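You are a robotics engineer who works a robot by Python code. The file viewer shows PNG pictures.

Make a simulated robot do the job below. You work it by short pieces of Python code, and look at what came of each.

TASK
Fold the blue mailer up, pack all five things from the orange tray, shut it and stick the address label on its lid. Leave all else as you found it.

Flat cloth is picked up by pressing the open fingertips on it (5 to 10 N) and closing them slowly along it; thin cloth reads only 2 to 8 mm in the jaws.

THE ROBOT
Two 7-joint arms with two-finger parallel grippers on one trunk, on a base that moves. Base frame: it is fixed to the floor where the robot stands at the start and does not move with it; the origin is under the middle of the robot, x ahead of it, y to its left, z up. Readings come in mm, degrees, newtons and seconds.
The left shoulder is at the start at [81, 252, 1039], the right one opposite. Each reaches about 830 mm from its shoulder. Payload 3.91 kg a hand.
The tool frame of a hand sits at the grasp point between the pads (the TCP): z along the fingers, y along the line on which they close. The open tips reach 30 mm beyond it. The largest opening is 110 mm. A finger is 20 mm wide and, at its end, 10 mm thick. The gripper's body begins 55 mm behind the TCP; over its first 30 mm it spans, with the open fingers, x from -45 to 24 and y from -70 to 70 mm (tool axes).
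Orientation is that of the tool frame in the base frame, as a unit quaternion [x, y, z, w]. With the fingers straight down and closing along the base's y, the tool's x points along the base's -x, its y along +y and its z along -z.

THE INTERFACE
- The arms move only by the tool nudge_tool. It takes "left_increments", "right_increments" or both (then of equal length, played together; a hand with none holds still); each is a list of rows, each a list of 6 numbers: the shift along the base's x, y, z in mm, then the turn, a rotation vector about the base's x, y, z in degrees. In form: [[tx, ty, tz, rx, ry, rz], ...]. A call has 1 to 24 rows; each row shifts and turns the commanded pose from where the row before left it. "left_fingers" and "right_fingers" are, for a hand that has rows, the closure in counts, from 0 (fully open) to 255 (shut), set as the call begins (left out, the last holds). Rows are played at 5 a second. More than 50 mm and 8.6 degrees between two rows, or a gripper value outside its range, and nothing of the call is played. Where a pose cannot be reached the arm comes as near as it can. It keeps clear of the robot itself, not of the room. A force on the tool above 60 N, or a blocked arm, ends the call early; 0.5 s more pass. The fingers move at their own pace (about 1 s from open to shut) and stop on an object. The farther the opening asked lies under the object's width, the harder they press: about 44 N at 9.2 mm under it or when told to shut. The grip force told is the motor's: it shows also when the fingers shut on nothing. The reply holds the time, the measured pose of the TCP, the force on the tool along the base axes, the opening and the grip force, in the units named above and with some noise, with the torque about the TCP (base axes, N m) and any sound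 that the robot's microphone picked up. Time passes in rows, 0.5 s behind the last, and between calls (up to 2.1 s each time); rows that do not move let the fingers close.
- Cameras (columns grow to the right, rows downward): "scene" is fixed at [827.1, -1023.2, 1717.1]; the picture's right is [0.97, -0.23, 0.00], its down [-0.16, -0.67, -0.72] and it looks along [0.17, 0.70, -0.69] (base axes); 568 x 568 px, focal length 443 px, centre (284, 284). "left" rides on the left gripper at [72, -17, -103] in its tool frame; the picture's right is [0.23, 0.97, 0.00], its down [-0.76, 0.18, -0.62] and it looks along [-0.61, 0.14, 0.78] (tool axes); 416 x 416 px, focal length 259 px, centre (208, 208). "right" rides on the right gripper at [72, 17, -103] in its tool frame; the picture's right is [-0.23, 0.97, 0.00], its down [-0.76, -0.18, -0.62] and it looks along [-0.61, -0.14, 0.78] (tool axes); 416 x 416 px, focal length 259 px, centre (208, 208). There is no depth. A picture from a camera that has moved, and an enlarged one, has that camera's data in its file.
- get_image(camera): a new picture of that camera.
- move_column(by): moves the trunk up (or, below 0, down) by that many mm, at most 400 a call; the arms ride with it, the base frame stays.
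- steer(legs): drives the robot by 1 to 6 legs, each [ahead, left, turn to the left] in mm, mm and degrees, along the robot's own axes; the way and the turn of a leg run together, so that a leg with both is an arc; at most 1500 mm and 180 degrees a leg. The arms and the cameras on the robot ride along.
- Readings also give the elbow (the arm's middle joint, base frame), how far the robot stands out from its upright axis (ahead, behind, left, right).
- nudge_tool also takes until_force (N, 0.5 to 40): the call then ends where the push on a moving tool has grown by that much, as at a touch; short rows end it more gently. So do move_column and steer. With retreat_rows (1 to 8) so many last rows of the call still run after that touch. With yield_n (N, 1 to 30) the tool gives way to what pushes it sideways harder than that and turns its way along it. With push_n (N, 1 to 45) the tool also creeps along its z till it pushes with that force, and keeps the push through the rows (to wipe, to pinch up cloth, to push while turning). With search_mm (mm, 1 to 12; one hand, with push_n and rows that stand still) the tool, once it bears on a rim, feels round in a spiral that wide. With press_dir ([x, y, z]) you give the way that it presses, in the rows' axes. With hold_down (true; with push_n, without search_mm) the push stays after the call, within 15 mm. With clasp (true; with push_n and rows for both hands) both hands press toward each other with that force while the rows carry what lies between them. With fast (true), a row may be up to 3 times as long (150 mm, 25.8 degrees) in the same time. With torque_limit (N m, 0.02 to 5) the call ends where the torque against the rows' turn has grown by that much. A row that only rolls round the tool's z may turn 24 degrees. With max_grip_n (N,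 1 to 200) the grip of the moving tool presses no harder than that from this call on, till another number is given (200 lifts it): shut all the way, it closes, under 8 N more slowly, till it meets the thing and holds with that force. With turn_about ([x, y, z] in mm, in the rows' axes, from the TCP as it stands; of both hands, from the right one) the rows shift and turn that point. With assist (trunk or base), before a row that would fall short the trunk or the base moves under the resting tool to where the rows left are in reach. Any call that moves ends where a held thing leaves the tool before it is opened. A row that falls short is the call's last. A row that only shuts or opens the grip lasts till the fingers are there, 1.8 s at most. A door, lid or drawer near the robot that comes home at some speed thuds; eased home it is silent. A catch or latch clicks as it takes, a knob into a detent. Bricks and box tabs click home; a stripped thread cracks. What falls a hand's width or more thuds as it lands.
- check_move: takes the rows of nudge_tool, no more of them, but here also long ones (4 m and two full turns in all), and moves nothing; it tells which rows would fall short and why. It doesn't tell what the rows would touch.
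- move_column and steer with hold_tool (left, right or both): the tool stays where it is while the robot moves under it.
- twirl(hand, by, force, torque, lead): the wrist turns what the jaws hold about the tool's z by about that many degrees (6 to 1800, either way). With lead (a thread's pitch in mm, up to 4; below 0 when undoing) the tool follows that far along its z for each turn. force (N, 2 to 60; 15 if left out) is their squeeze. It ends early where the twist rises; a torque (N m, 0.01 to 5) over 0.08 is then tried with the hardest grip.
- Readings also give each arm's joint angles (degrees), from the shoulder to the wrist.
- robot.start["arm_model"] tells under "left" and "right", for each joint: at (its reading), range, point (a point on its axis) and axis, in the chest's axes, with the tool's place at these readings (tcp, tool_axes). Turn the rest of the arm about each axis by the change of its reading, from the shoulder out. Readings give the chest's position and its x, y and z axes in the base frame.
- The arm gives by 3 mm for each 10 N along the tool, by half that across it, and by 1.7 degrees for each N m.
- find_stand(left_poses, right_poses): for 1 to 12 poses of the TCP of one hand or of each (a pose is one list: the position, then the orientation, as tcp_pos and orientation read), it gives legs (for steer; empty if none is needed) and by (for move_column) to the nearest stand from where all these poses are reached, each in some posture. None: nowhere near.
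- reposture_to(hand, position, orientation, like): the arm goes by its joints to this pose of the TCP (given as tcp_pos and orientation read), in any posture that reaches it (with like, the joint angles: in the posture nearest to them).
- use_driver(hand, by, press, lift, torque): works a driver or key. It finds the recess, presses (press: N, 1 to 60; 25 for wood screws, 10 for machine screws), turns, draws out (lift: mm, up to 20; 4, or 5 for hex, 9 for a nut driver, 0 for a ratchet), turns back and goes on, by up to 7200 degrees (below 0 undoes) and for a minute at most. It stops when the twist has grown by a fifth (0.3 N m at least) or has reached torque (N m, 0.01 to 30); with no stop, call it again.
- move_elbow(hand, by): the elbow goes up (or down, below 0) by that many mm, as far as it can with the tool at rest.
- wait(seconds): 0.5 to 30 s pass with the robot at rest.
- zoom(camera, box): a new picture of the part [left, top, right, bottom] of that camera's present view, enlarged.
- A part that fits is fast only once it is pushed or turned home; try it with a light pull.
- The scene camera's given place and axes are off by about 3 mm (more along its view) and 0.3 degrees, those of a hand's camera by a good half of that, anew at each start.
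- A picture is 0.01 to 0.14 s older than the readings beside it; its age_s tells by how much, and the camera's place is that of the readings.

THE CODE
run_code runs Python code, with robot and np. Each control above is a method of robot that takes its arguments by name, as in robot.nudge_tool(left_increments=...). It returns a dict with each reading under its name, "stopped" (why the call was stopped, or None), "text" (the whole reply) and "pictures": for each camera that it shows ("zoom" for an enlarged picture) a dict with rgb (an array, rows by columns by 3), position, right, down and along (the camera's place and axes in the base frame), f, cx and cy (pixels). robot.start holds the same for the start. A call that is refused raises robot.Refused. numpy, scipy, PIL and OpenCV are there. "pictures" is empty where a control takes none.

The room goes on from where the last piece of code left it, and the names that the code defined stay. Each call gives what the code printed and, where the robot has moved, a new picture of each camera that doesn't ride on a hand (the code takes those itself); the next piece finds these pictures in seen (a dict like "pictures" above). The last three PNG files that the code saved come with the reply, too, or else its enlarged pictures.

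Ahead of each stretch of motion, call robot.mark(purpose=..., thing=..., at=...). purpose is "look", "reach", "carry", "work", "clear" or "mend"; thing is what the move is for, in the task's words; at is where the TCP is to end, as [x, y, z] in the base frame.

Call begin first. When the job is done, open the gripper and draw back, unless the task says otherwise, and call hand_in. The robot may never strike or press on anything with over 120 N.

Request:
begin()

```text
The code runs in /workdir/runs/start0.
clock: 0.0
left_tcp_pos: [354.4, 507.0, 990.1]
left_orientation: [0.0, 1.0, 0.002, 0.0]
left_contact_force: [0.4, -0.6, -1.2]
left_moment: [-0.01, 0.01, -0.04]
left_width: 109.9
left_grasp_force: 0.0
left_joint angles: [62.3, 110.6, -17.5, 114.0, 111.6, -93.9, 16.5]
left_elbow: [53.4, 570.2, 1148.9]
right_tcp_pos: [403.6, -154.4, 1021.9]
right_orientation: [-0.001, 1.0, -0.001, -0.001]
right_contact_force: [0.3, -0.2, 0.2]
right_moment: [0.01, 0.04, -0.02]
right_width: 110.1
right_grasp_force: 0.0
right_joint angles: [127.5, 36.0, -61.3, 118.5, -71.1, 115.2, -92.4]
right_elbow: [361.9, -426.9, 1073.1]
trunk travel left (down, up): [-300.0, 214.0]
robot x, y, heading: [-1.1, -2.7, -0.2]
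stands out: [457.0, 316.0, 638.0, 501.0]
chest position: [64.7, 0.4, 1049.3]
chest axes: [[0.8328, 0.0, -0.5536], [0.0, 1.0, 0.0], [0.5536, 0.0, 0.8328]]
at 0 s; pictures: scene
```

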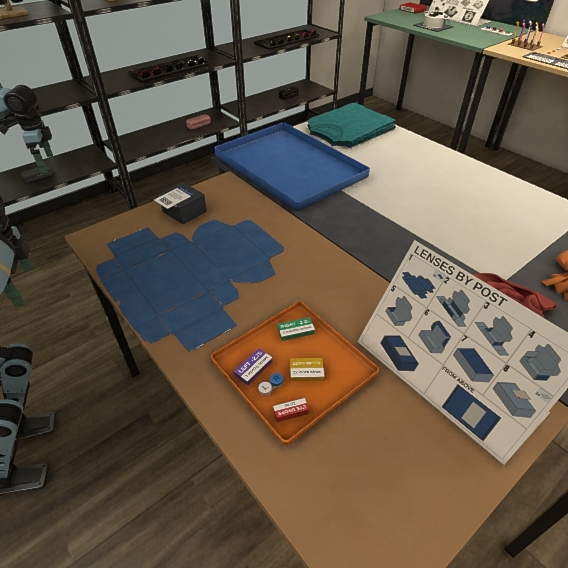

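```python
from PIL import Image
import json
def save(p, name, scale=1):
    im = Image.fromarray(np.asarray(p['rgb']).astype(np.uint8))
    if scale!=1: im = im.resize((int(im.width*scale), int(im.height*scale)), Image.LANCZOS)
    im.save(name)
print(robot.start.keys())
print(robot.start['arm_model'])
z = robot.zoom(camera='scene', box=[350,230,568,470])
print(z['text'])
print({k:(v if k!='rgb' else v.shape) for k,v in z['pictures']['zoom'].items()})
save(z['pictures']['zoom'],'sheet.png',1.5)
z2 = robot.zoom(camera='scene', box=[85,170,295,380])
save(z2['pictures']['zoom'],'flat.png',1.5)
z3 = robot.zoom(camera='scene', box=[205,285,385,465])
save(z3['pictures']['zoom'],'tray.png',1.5)
```

```text
dict_keys(['stopped', 'text', 'clock', 'left_tcp_pos', 'left_orientation', 'left_contact_force', 'left_moment', 'left_width', 'left_grasp_force', 'left_joint angles', 'left_elbow', 'right_tcp_pos', 'right_orientation', 'right_contact_force', 'right_moment', 'right_width', 'right_grasp_force', 'right_joint angles', 'right_elbow', 'trunk travel left (down, up)', 'robot x, y, heading', 'stands out', 'chest position', 'chest axes', 'pictures', 'arm_model'])
{'left': {'at': [62.32, 110.64, -17.49, 113.96, 111.62, -93.88, 16.47], 'range': [[-66.0, 170.0], [-23.0, 147.0], [-147.0, 147.0], [2.0, 144.0], [-164.0, 164.0], [-115.0, 115.0], [-172.0, 172.0]], 'point': [[20.0, 182.0, 0.0], [20.0, 252.0, 0.0], [-11.2, 345.4, 16.3], [-63.1, 566.6, 75.9], [11.4, 565.7, 146.7], [170.0, 506.6, 269.1], [200.4, 506.6, 223.3]], 'axis': [[0.0, -1.0, 0.0], [0.4645, 0.0, 0.8856], [0.3122, -0.9358, -0.1638], [0.6508, 0.3362, -0.6808], [-0.7593, 0.2832, -0.5859], [-0.2358, -0.9589, -0.1579], [-0.5538, -0.0009, 0.8326]], 'slides': [False, False, False, False, False, False, False], 'tcp': [275.2, 506.7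, 110.9], 'tool_axes': [[-0.8326, 0.0003, -0.5538], [-0.0003, 1.0, 0.0009], [0.5538, 0.0009, -0.8326]]}, 'right': {'at': [127.48, 36.0, -61.33, 118.5, -71.12, 115.16, -92.44], 'range': [[-66.0, 170.0], [-23.0, 147.0], [-147.0, 147.0], [2.0, 144.0], [-164.0, 164.0], [-115.0, 115.0], [-172.0, 172.0]], 'point': [[20.0, -182.0, 0.0], [20.0, -252.0, 0.0], [84.1, -310.7, 49.2], [237.2, -426.3, 184.7], [235.8, -342.7, 244.5], [193.3, -153.8, 322.9], [223.8, -153.8, 277.1]], 'axis': [[0.0, -1.0, 0.0], [0.6086, 0.0, -0.7935], [0.642, -0.5877, 0.4924], [-0.7577, -0.3882, 0.5246], [-0.2034, 0.9043, 0.3754], [-0.8319, 0.0426, -0.5533], [0.5538, 0.0, -0.8327]], 'slides': [False, False, False, False, False, False, False], 'tcp': [298.5, -153.8, 164.7], 'tool_axes': [[-0.8327, 0.0, -0.5538], [0.0, 1.0, 0.0], [0.5538, 0.0, -0.8327]]}}
2.37 times; it has an f, cx and cy of its own
{'position': array([  827.1, -1023.2,  1717.1]), 'right': array([ 0.9731, -0.2304,  0.    ]), 'down': array([-0.1591, -0.6723, -0.723 ]), 'along': array([ 0.1665,  0.7036, -0.6908]), 'f': 1048.8, 'cx': -104.1, 'cy': 127.8, 'age_s': 0.03, 'rgb': (568, 568, 3)}
at 0 s; pictures: sheet.png, flat.png, tray.png
```

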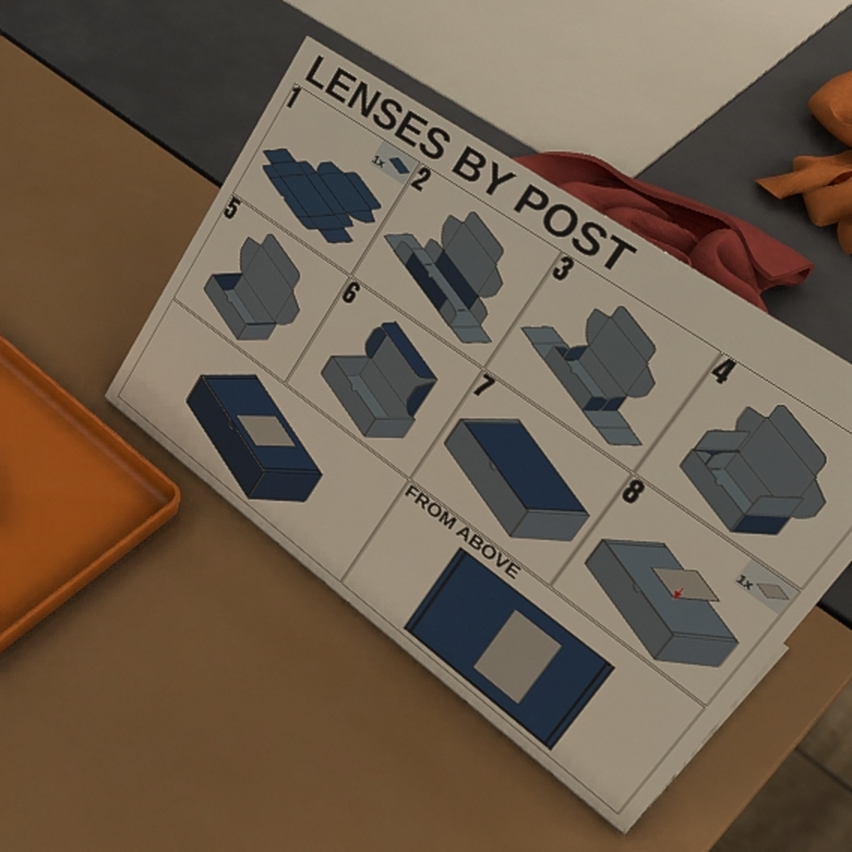

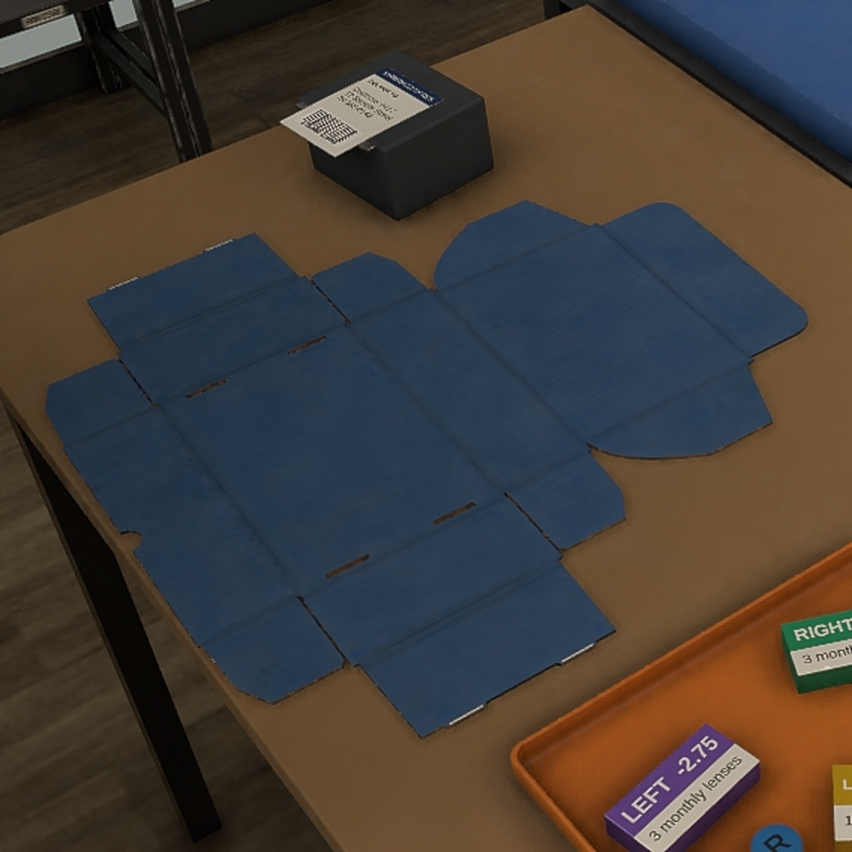

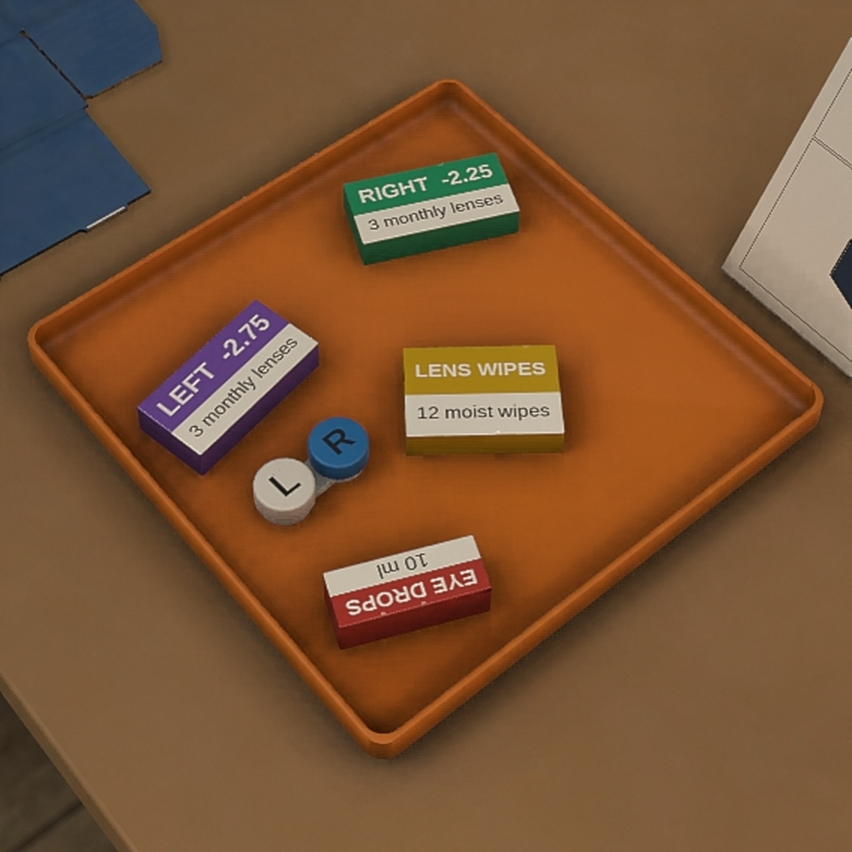

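```python
z = robot.zoom(camera='scene', box=[385,250,480,345]); save(z['pictures']['zoom'],'s1.png',1.7)
z = robot.zoom(camera='scene', box=[468,285,563,380]); save(z['pictures']['zoom'],'s2.png',1.7)
z = robot.zoom(camera='scene', box=[445,345,540,440]); save(z['pictures']['zoom'],'s3.png',1.7)
```

```text
at 0 s; pictures: s1.png, s2.png, s3.png
```

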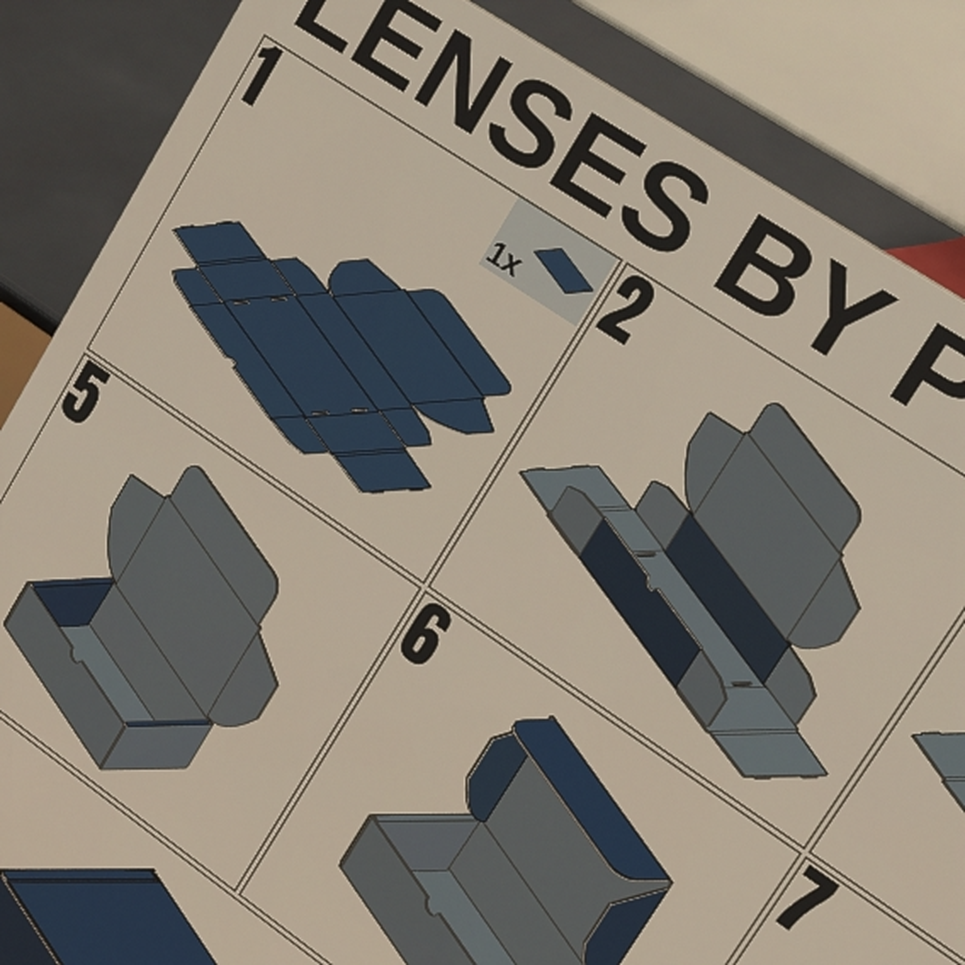

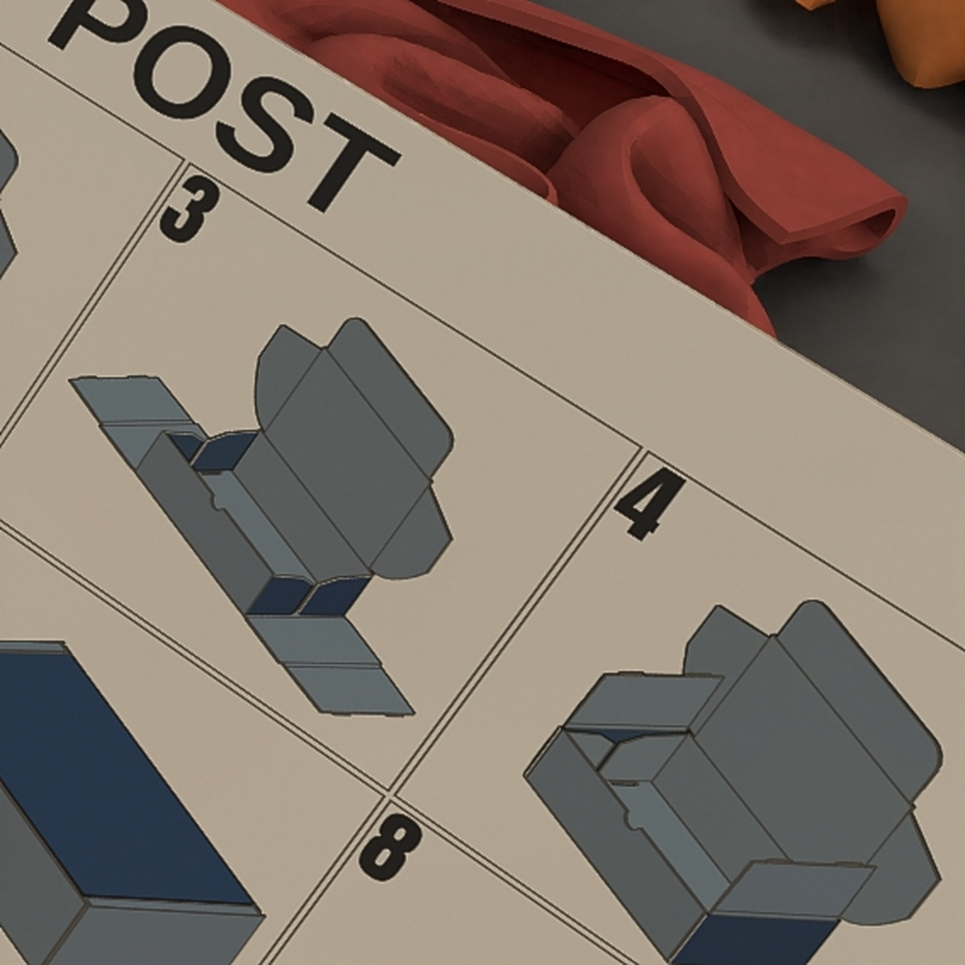

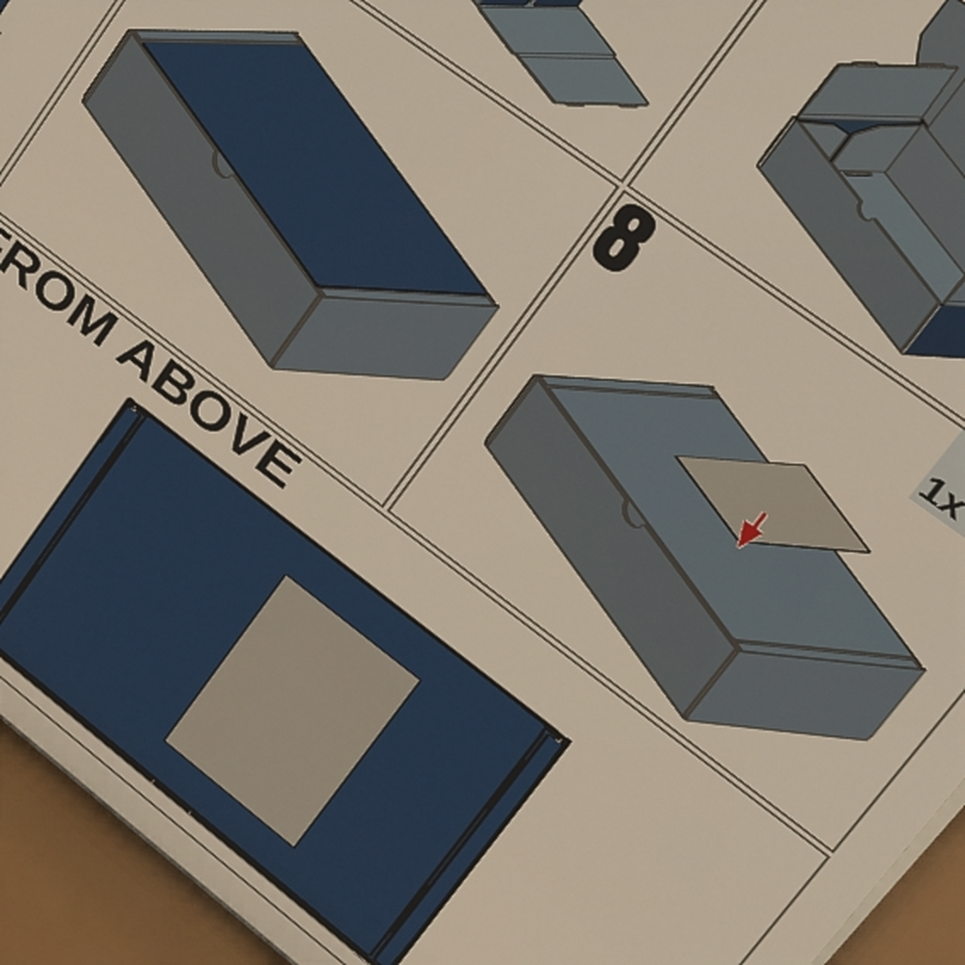

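```python
L = robot.get_image(camera='left'); R = robot.get_image(camera='right')
print(L['pictures'].keys())
L0=L['pictures']['left']; R0=R['pictures']['right']
for p in (L0,R0): print({k:(v if k!='rgb' else v.shape) for k,v in p.items()})
save(L0,'l.png',2); save(R0,'r.png',2)
z = robot.zoom(camera='scene', box=[410,295,505,390]); save(z['pictures']['zoom'],'s4.png',1.7)
```

```text
dict_keys(['left'])
{'position': array([ 283.3,  489.2, 1094. ]), 'right': array([-2.250e-01,  9.744e-01,  3.000e-04]), 'down': array([0.7617, 0.1756, 0.6236]), 'along': array([ 0.6076,  0.1405, -0.7817]), 'f': 259.0, 'cx': 208.0, 'cy': 208.0, 'age_s': 0.043, 'rgb': (416, 416, 3)}
{'position': array([ 331.9, -137.8, 1125.1]), 'right': array([ 0.227,  0.974, -0.001]), 'down': array([ 0.7613, -0.1768,  0.6238]), 'along': array([ 0.6074, -0.1423, -0.7816]), 'f': 259.0, 'cx': 208.0, 'cy': 208.0, 'age_s': 0.032, 'rgb': (416, 416, 3)}
at 0 s; pictures: l.png, r.png, s4.png
```

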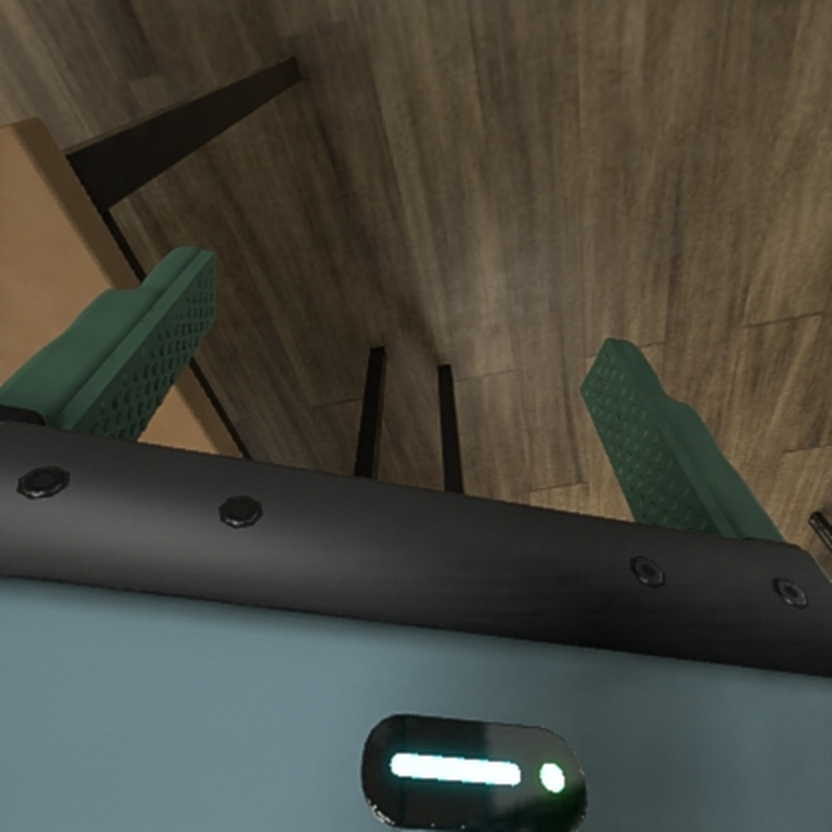

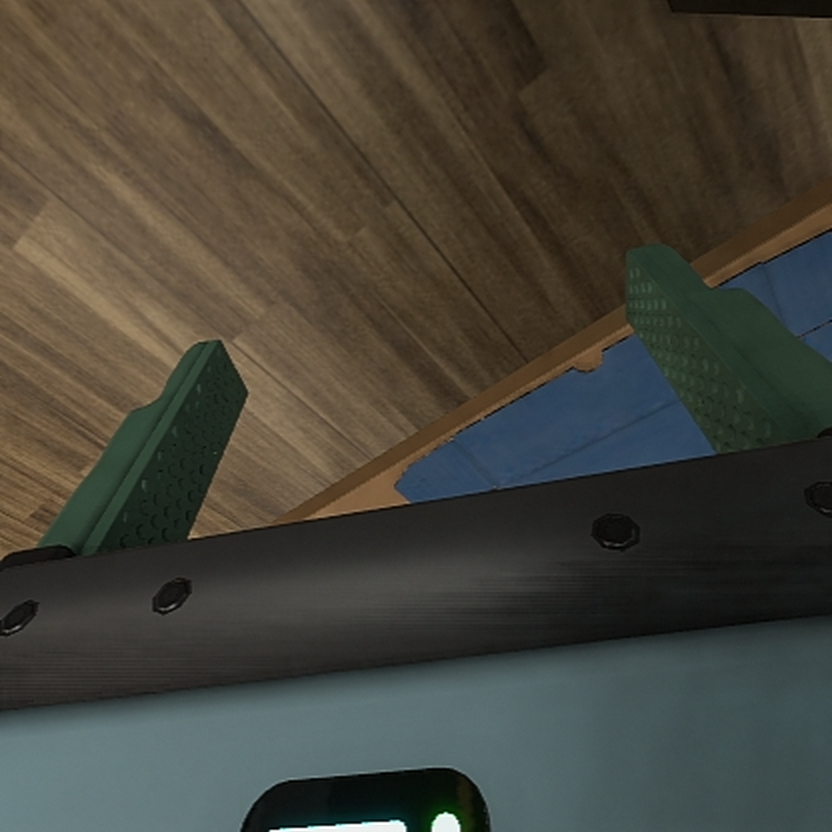

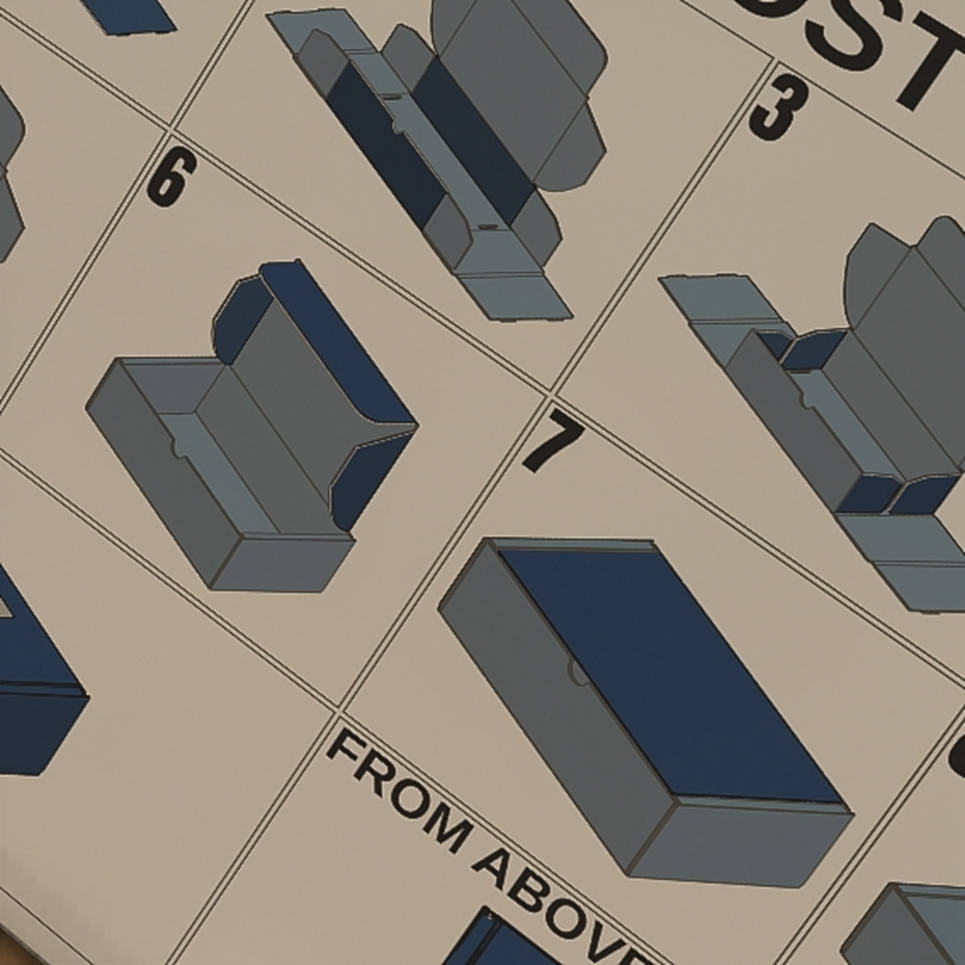

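```python
def ray(p,u,v):
    d = np.array(p['along'])+ (u-p['cx'])/p['f']*np.array(p['right']) + (v-p['cy'])/p['f']*np.array(p['down'])
    return np.array(p['position'],float), d/np.linalg.norm(d)
def onz(p,u,v,z):
    o,d = ray(p,u,v); return o+d*(z-o[2])/d[2]
def proj(p,X):
    X=np.asarray(X,float)-np.array(p['position'])
    a=X@np.array(p['along']); return np.stack([p['cx']+p['f']*(X@np.array(p['right']))/a, p['cy']+p['f']*(X@np.array(p['down']))/a],-1)
def tri(obs):
    A=np.zeros((3,3));b=np.zeros(3)
    for p,u,v in obs:
        o,d=ray(p,u,v);M=np.eye(3)-np.outer(d,d);A+=M;b+=M@o
    X=np.linalg.solve(A,b)
    res=[np.linalg.norm(np.cross(X-ray(p,u,v)[0],ray(p,u,v)[1])) for p,u,v in obs]
    return X,res
def zoom(cam,box): return robot.zoom(camera=cam,box=list(box))['pictures']['zoom']
ZA=zoom('scene',[90,260,185,355]); save(ZA,'a.png',1.6)
ZR=zoom('right',[190,110,416,336]); save(ZR,'b.png',2)
ZB=zoom('scene',[85,215,180,310]); save(ZB,'c.png',1.6)
print(ZA['rgb'].shape,ZR['rgb'].shape)
```

```text
(568, 568, 3) (416, 416, 3)
at 0 s; pictures: a.png, b.png, c.png
```

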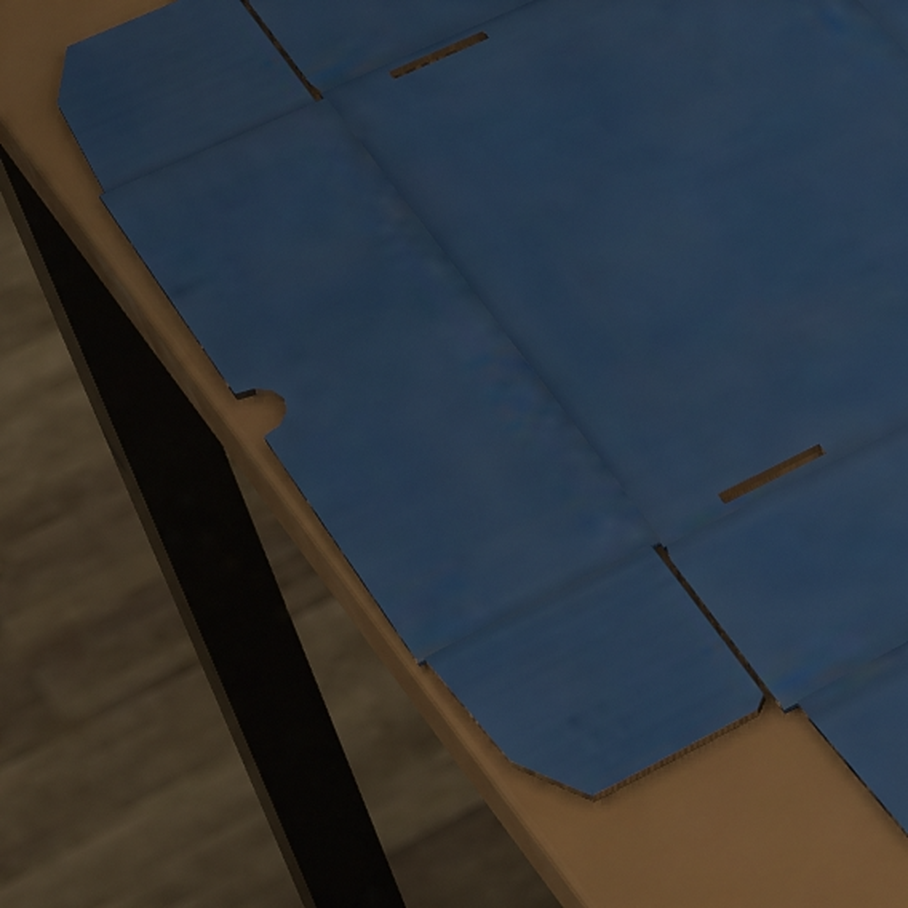

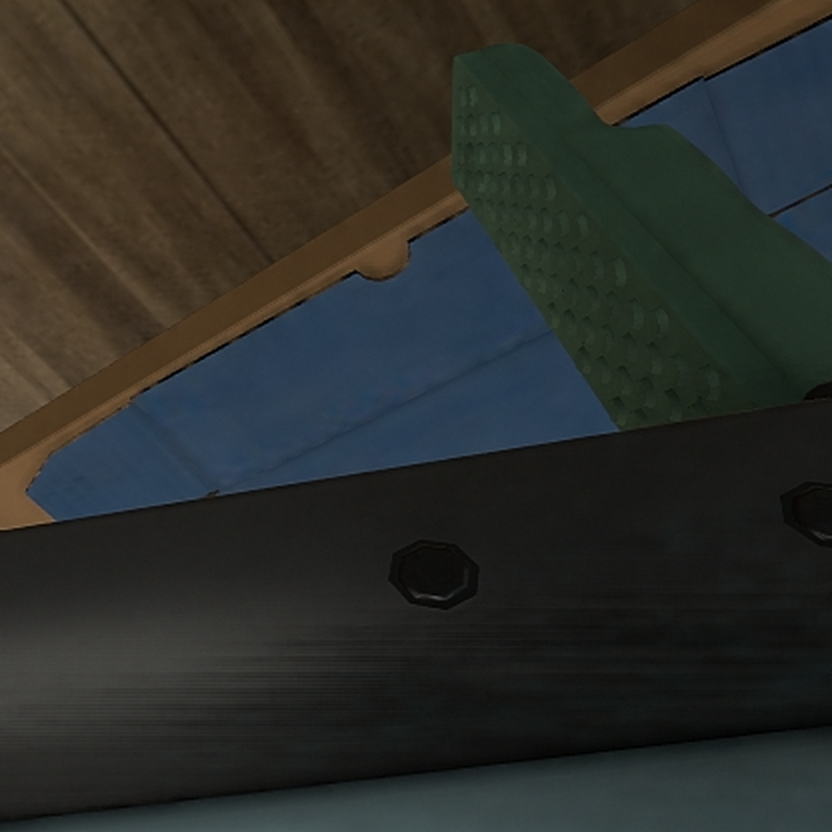

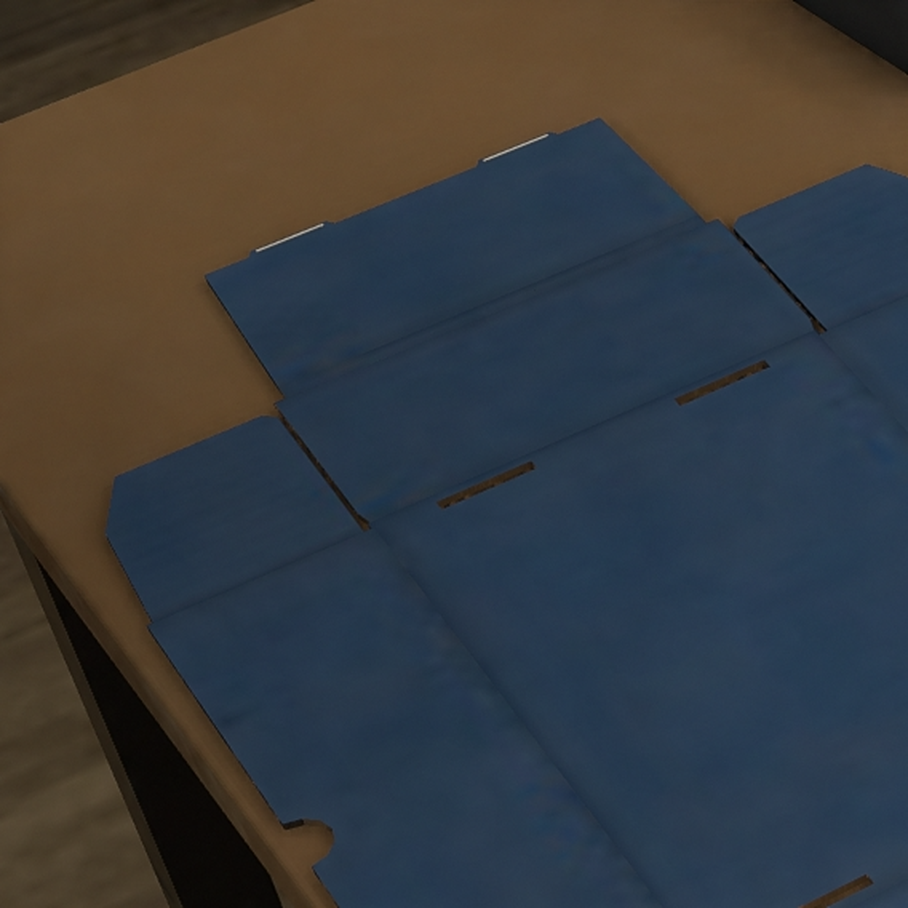

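```python
for a,b in [((266,436),(357,271)),((232,391),(408,240)),((417,660),(131,401)),((101,196),(703,77)),((594,795),(27,492))]:
    print(tri([(ZA,a[0]/1.6,a[1]/1.6),(ZR,b[0]/2,b[1]/2)]))
```

```text
(array([566.38105817, -70.441158  , 801.58725827]), [np.float64(1.8226662958667175), np.float64(1.822666295866526)])
(array([555.93314855, -50.09359553, 802.33069003]), [np.float64(2.198752867811868), np.float64(2.198752867811897)])
(array([ 611.47655127, -172.43956737,  804.30321845]), [np.float64(1.4219858335955573), np.float64(1.4219858335955708)])
(array([511.99613123,  52.19312872, 799.553336  ]), [np.float64(1.3364700415291553), np.float64(1.3364700415291384)])
(array([ 658.66914289, -232.58434023,  803.31779453]), [np.float64(1.5809787874827348), np.float64(1.5809787874829007)])
at 0 s; pictures: none, as the robot has not moved
```

```python
import cv2
from PIL import ImageDraw
def mosaic(box,cam='scene',tile=95):
    l,t,r,b=box; ps=[]
    for u in np.arange(l,r,tile-5):
        for v in np.arange(t,b,tile-5):
            uu=min(u,568-tile); vv=min(v,568-tile)
            ps.append(zoom(cam,[int(uu),int(vv),int(uu+tile),int(vv+tile)]))
    return ps
def rect(ps,O,ex,ey,xr,yr,s,grid=50,gain=1.0):
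    # image: columns = ex coordinate, rows = -ey
    xs=np.arange(xr[0],xr[1],1/s); ys=np.arange(yr[1],yr[0],-1/s)
    XX,YY=np.meshgrid(xs,ys)
    P=np.array(O)[None,None]+XX[...,None]*np.array(ex)+YY[...,None]*np.array(ey)
    out=np.zeros(P.shape,np.uint8)
    for p in ps:
        uv=proj(p,P).astype(np.float32)-0.5
        h,w=p['rgb'].shape[:2]
        m=(uv[...,0]>1)&(uv[...,0]<w-2)&(uv[...,1]>1)&(uv[...,1]<h-2)
        im=cv2.remap(np.asarray(p['rgb']).astype(np.uint8),uv[...,0],uv[...,1],cv2.INTER_CUBIC)
        out[m]=im[m]
    out=np.clip(out.astype(float)*gain,0,255).astype(np.uint8)
    im=Image.fromarray(out); d=ImageDraw.Draw(im)
    if grid:
        for x in np.arange(np.ceil(xr[0]/grid)*grid,xr[1],grid):
            c=(x-xr[0])*s; d.line([c,0,c,8],fill=(255,255,0)); d.text((c+2,8),str(int(x)),fill=(255,255,0))
            for y in np.arange(np.ceil(yr[0]/grid)*grid,yr[1],grid):
                r=(yr[1]-y)*s; d.line([c-2,r,c+2,r],fill=(255,255,0)); d.line([c,r-2,c,r+2],fill=(255,255,0))
        for y in np.arange(np.ceil(yr[0]/grid)*grid,yr[1],grid):
            r=(yr[1]-y)*s; d.line([0,r,8,r],fill=(255,255,0)); d.text((10,r-5),str(int(y)),fill=(255,255,0))
    return im
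M0=mosaic([55,165,400,460])
print(len(M0))
rect(M0,[0,0,802],[1,0,0],[0,1,0],[380,1180],[-680,420],1.0,gain=1.5).save('top.png')
```

```text
16
at 0 s; pictures: top.png
```

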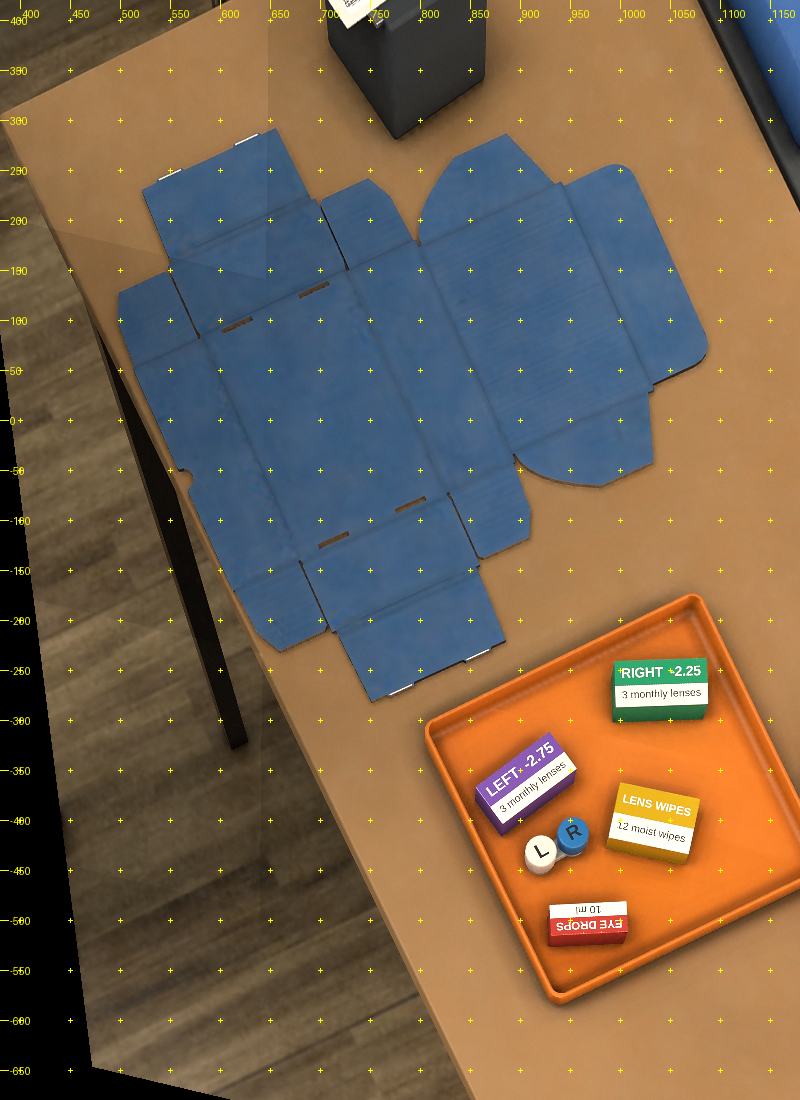

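```python
th=np.radians(24.3); BO=np.array([704,5,802.]); EU=np.array([np.cos(th),np.sin(th),0]); EV=np.array([-np.sin(th),np.cos(th),0])
rect(M0,BO,EU,EV,[-190,410],[-300,300],1.8,grid=20,gain=1.7).save('top.png')
rect(M0,BO,EU,EV,[-180,180],[-300,0],3,grid=20,gain=1.7).save('top2.png')
rect(M0,BO,EU,EV,[100,420],[-220,220],2.5,grid=20,gain=1.7).save('top3.png')
```

```text
at 0 s; pictures: top.png, top2.png, top3.png
```

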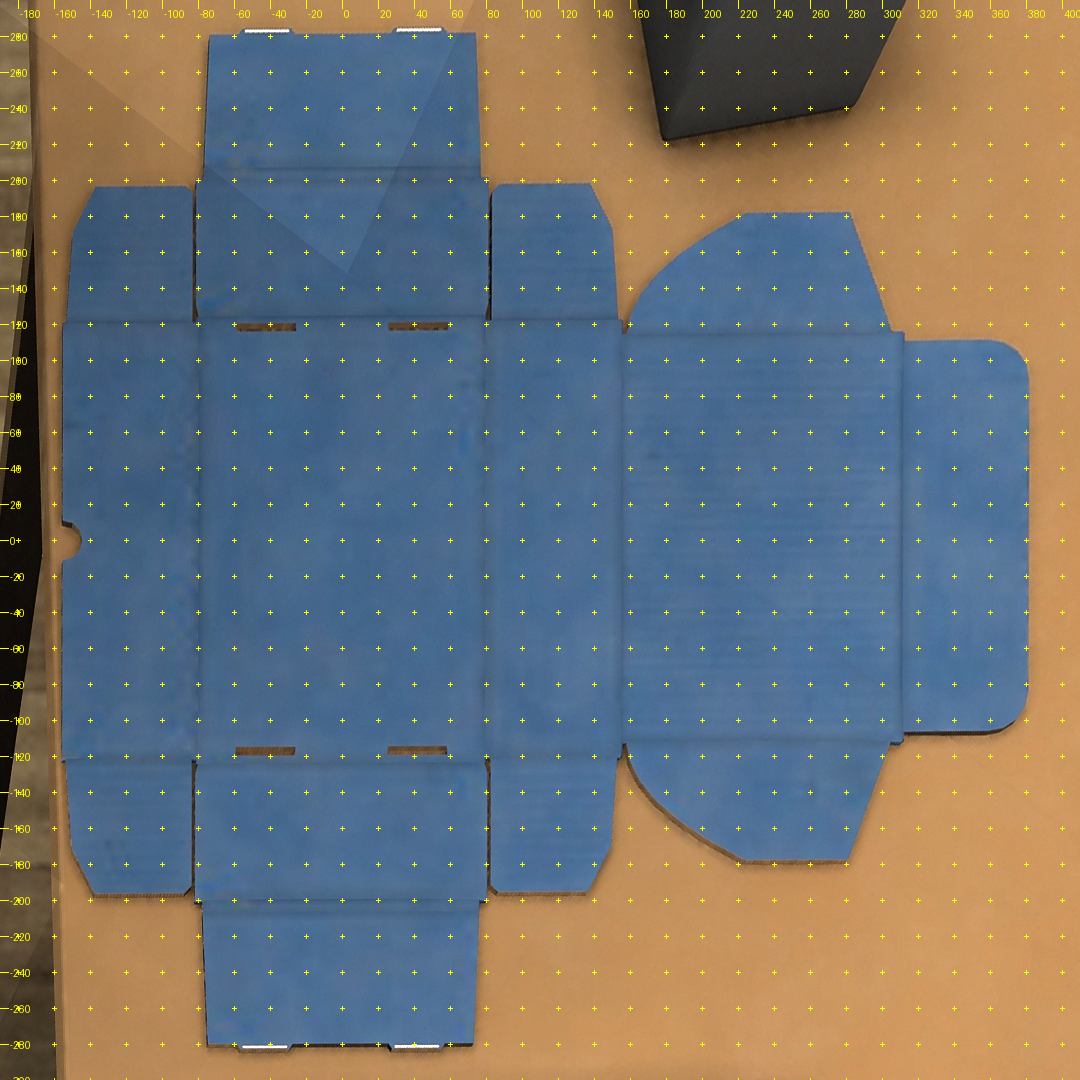

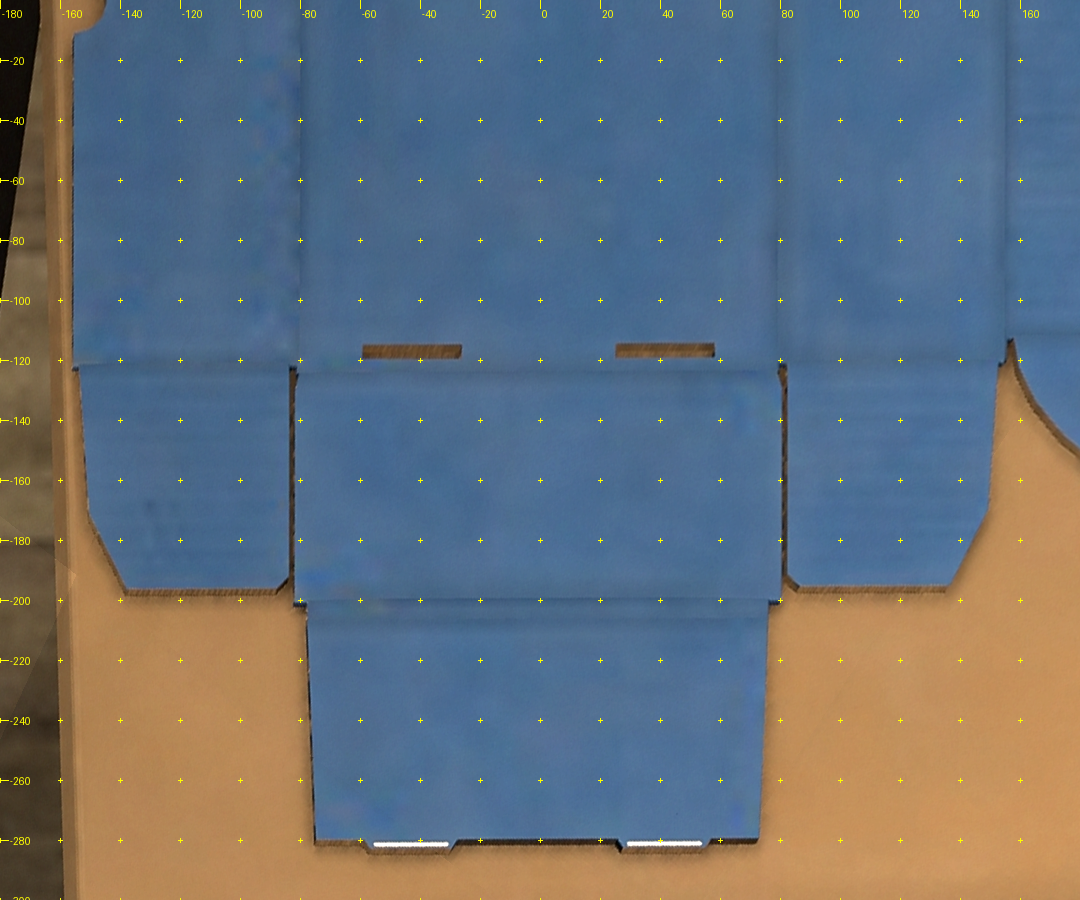

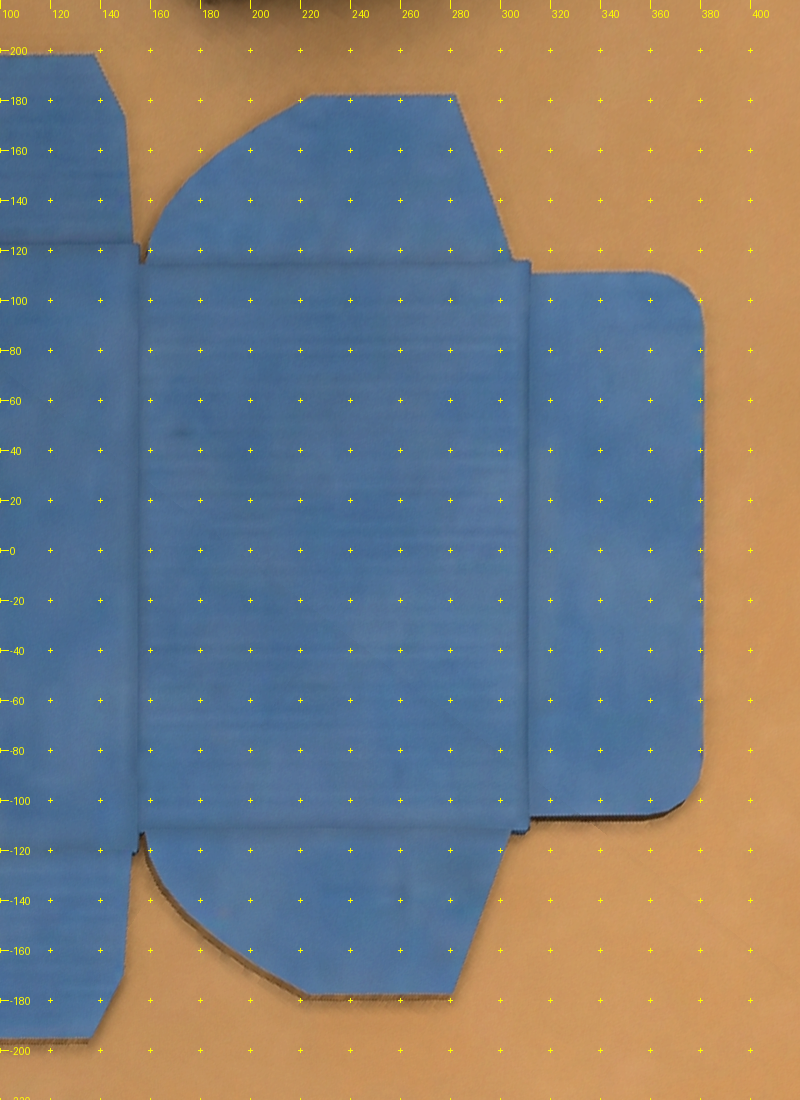

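```python
ZL=zoom('scene',[135,160,230,255]); save(ZL,'a.png',1.6)
Zb=zoom('scene',[0,200,320,520]); save(Zb,'b.png',1.5)
Zc=zoom('scene',[0,75,120,195]); save(Zc,'c.png',1.6)
S0=robot.start['pictures']['scene']
def tob(P): 
    P=np.asarray(P,float)-BO; return np.stack([P@EU,P@EV,P[...,2]],-1)
for nm,uv,z in [('tabcorner',(65,236),800),('leg foot',(134,376),0),('base corner',(54,416),200),('base c2',(48,487),200),('knee',(33,352),450)]:
    P=onz(S0,*uv,z); print(nm,P.round(),tob(P).round())
```

```text
tabcorner [382. 310. 800.] [-168.  410.   -2.]
leg foot [427. 288.   0.] [-136.  372. -802.]
base corner [181.  20. 200.] [-471.  229. -602.]
base c2 [ 197. -254.  200.] [-569.  -27. -602.]
knee [180. 132. 450.] [-425.  331. -352.]
at 0 s; pictures: a.png, b.png, c.png
```

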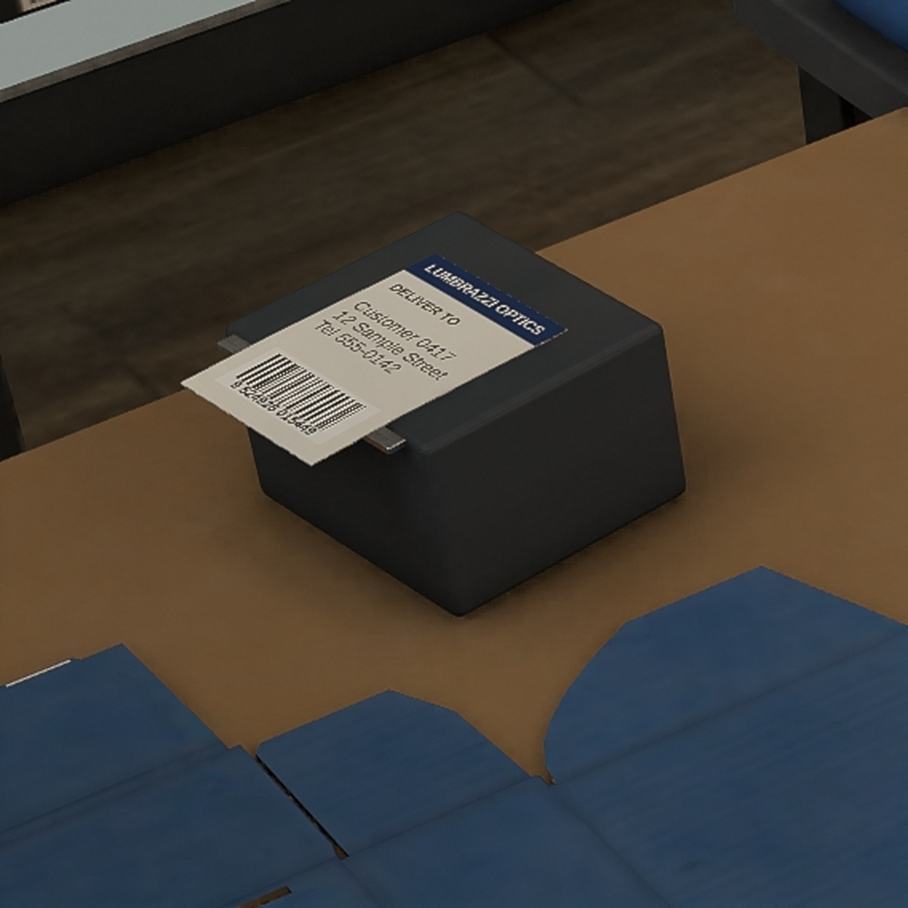

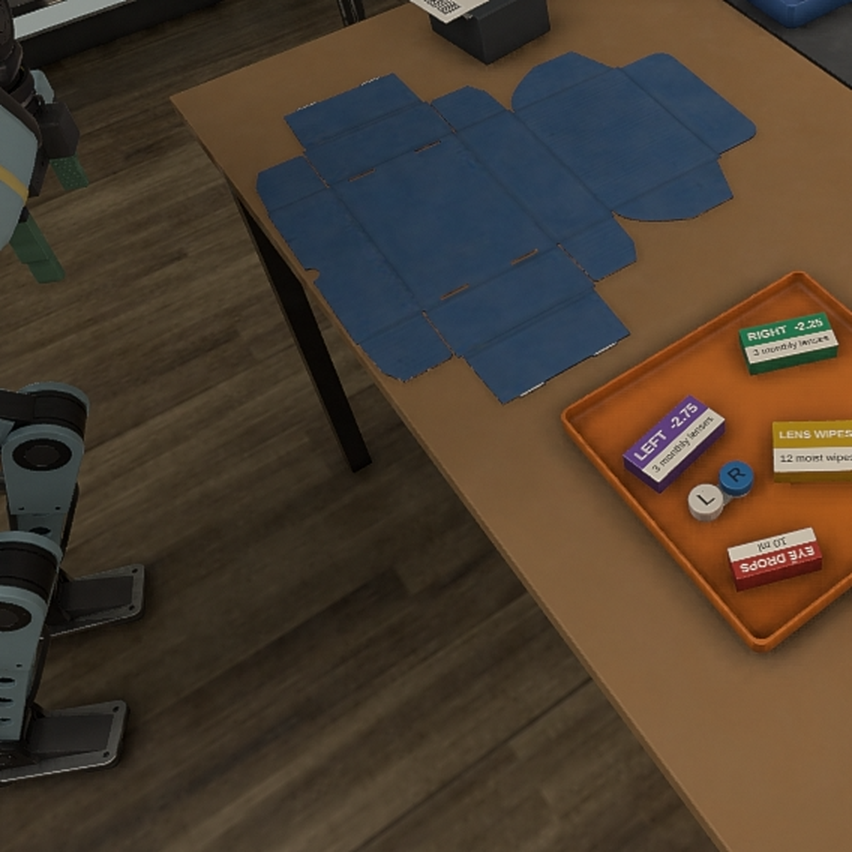

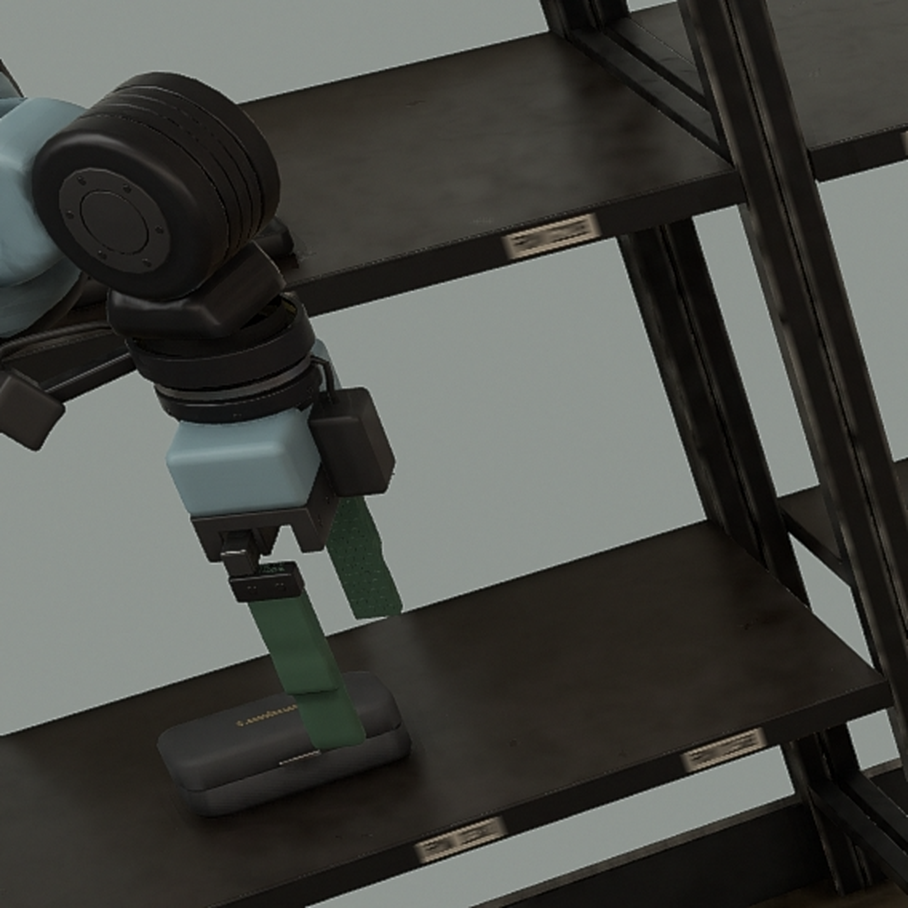

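```python
from scipy.spatial.transform import Rotation as Rot
from scipy.optimize import least_squares
AM=robot.start['arm_model']
def fk(hand,q):
    m=AM[hand]; R=np.eye(3); t=np.zeros(3); pts=[]
    for i in range(7):
        a=np.array(m['axis'][i]); a=a/np.linalg.norm(a); p=np.array(m['point'][i])
        pts.append(R@p+t)
        Ri=Rot.from_rotvec(a*np.radians(q[i]-m['at'][i])).as_matrix()
        t=R@(p-Ri@p)+t; R=R@Ri
    T=np.array(m['tool_axes']).T
    return R@np.array(m['tcp'])+t, R@T, np.array(pts)
st=robot.start
C=np.array(st['chest axes']).T; cp=np.array(st['chest position'])
for h in ('left','right'):
    p,R,pts=fk(h,st[h+'_joint angles']); print((C@p+cp).round(1), (C@R).round(2).tolist(), (pts@C.T+cp).round())
a=zoom('right',[280,100,380,200]); save(a,'a.png',2)
a=zoom('right',[50,150,150,250]); save(a,'b.png',2)
a=zoom('scene',[15,150,65,200]); save(a,'c.png',1.2)
```

```text
[355.2 506.9 988.9] [[-1.0, 0.0, -0.0], [0.0, 1.0, 0.0], [0.0, 0.0, -1.0]] [[  81.  182. 1038.]
 [  81.  252. 1038.]
 [  64.  346. 1069.]
 [  54.  567. 1147.]
 [ 156.  566. 1165.]
 [ 355.  507. 1179.]
 [ 355.  507. 1124.]]
[ 404.4 -153.5 1021.5] [[-1.0, 0.0, 0.0], [0.0, 1.0, -0.0], [-0.0, -0.0, -1.0]] [[  81. -182. 1038.]
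 [  81. -252. 1038.]
 [ 162. -310. 1044.]
 [ 364. -426. 1072.]
 [ 396. -342. 1123.]
 [ 404. -153. 1211.]
 [ 404. -153. 1156.]]
at 0 s; pictures: a.png, b.png, c.png
```

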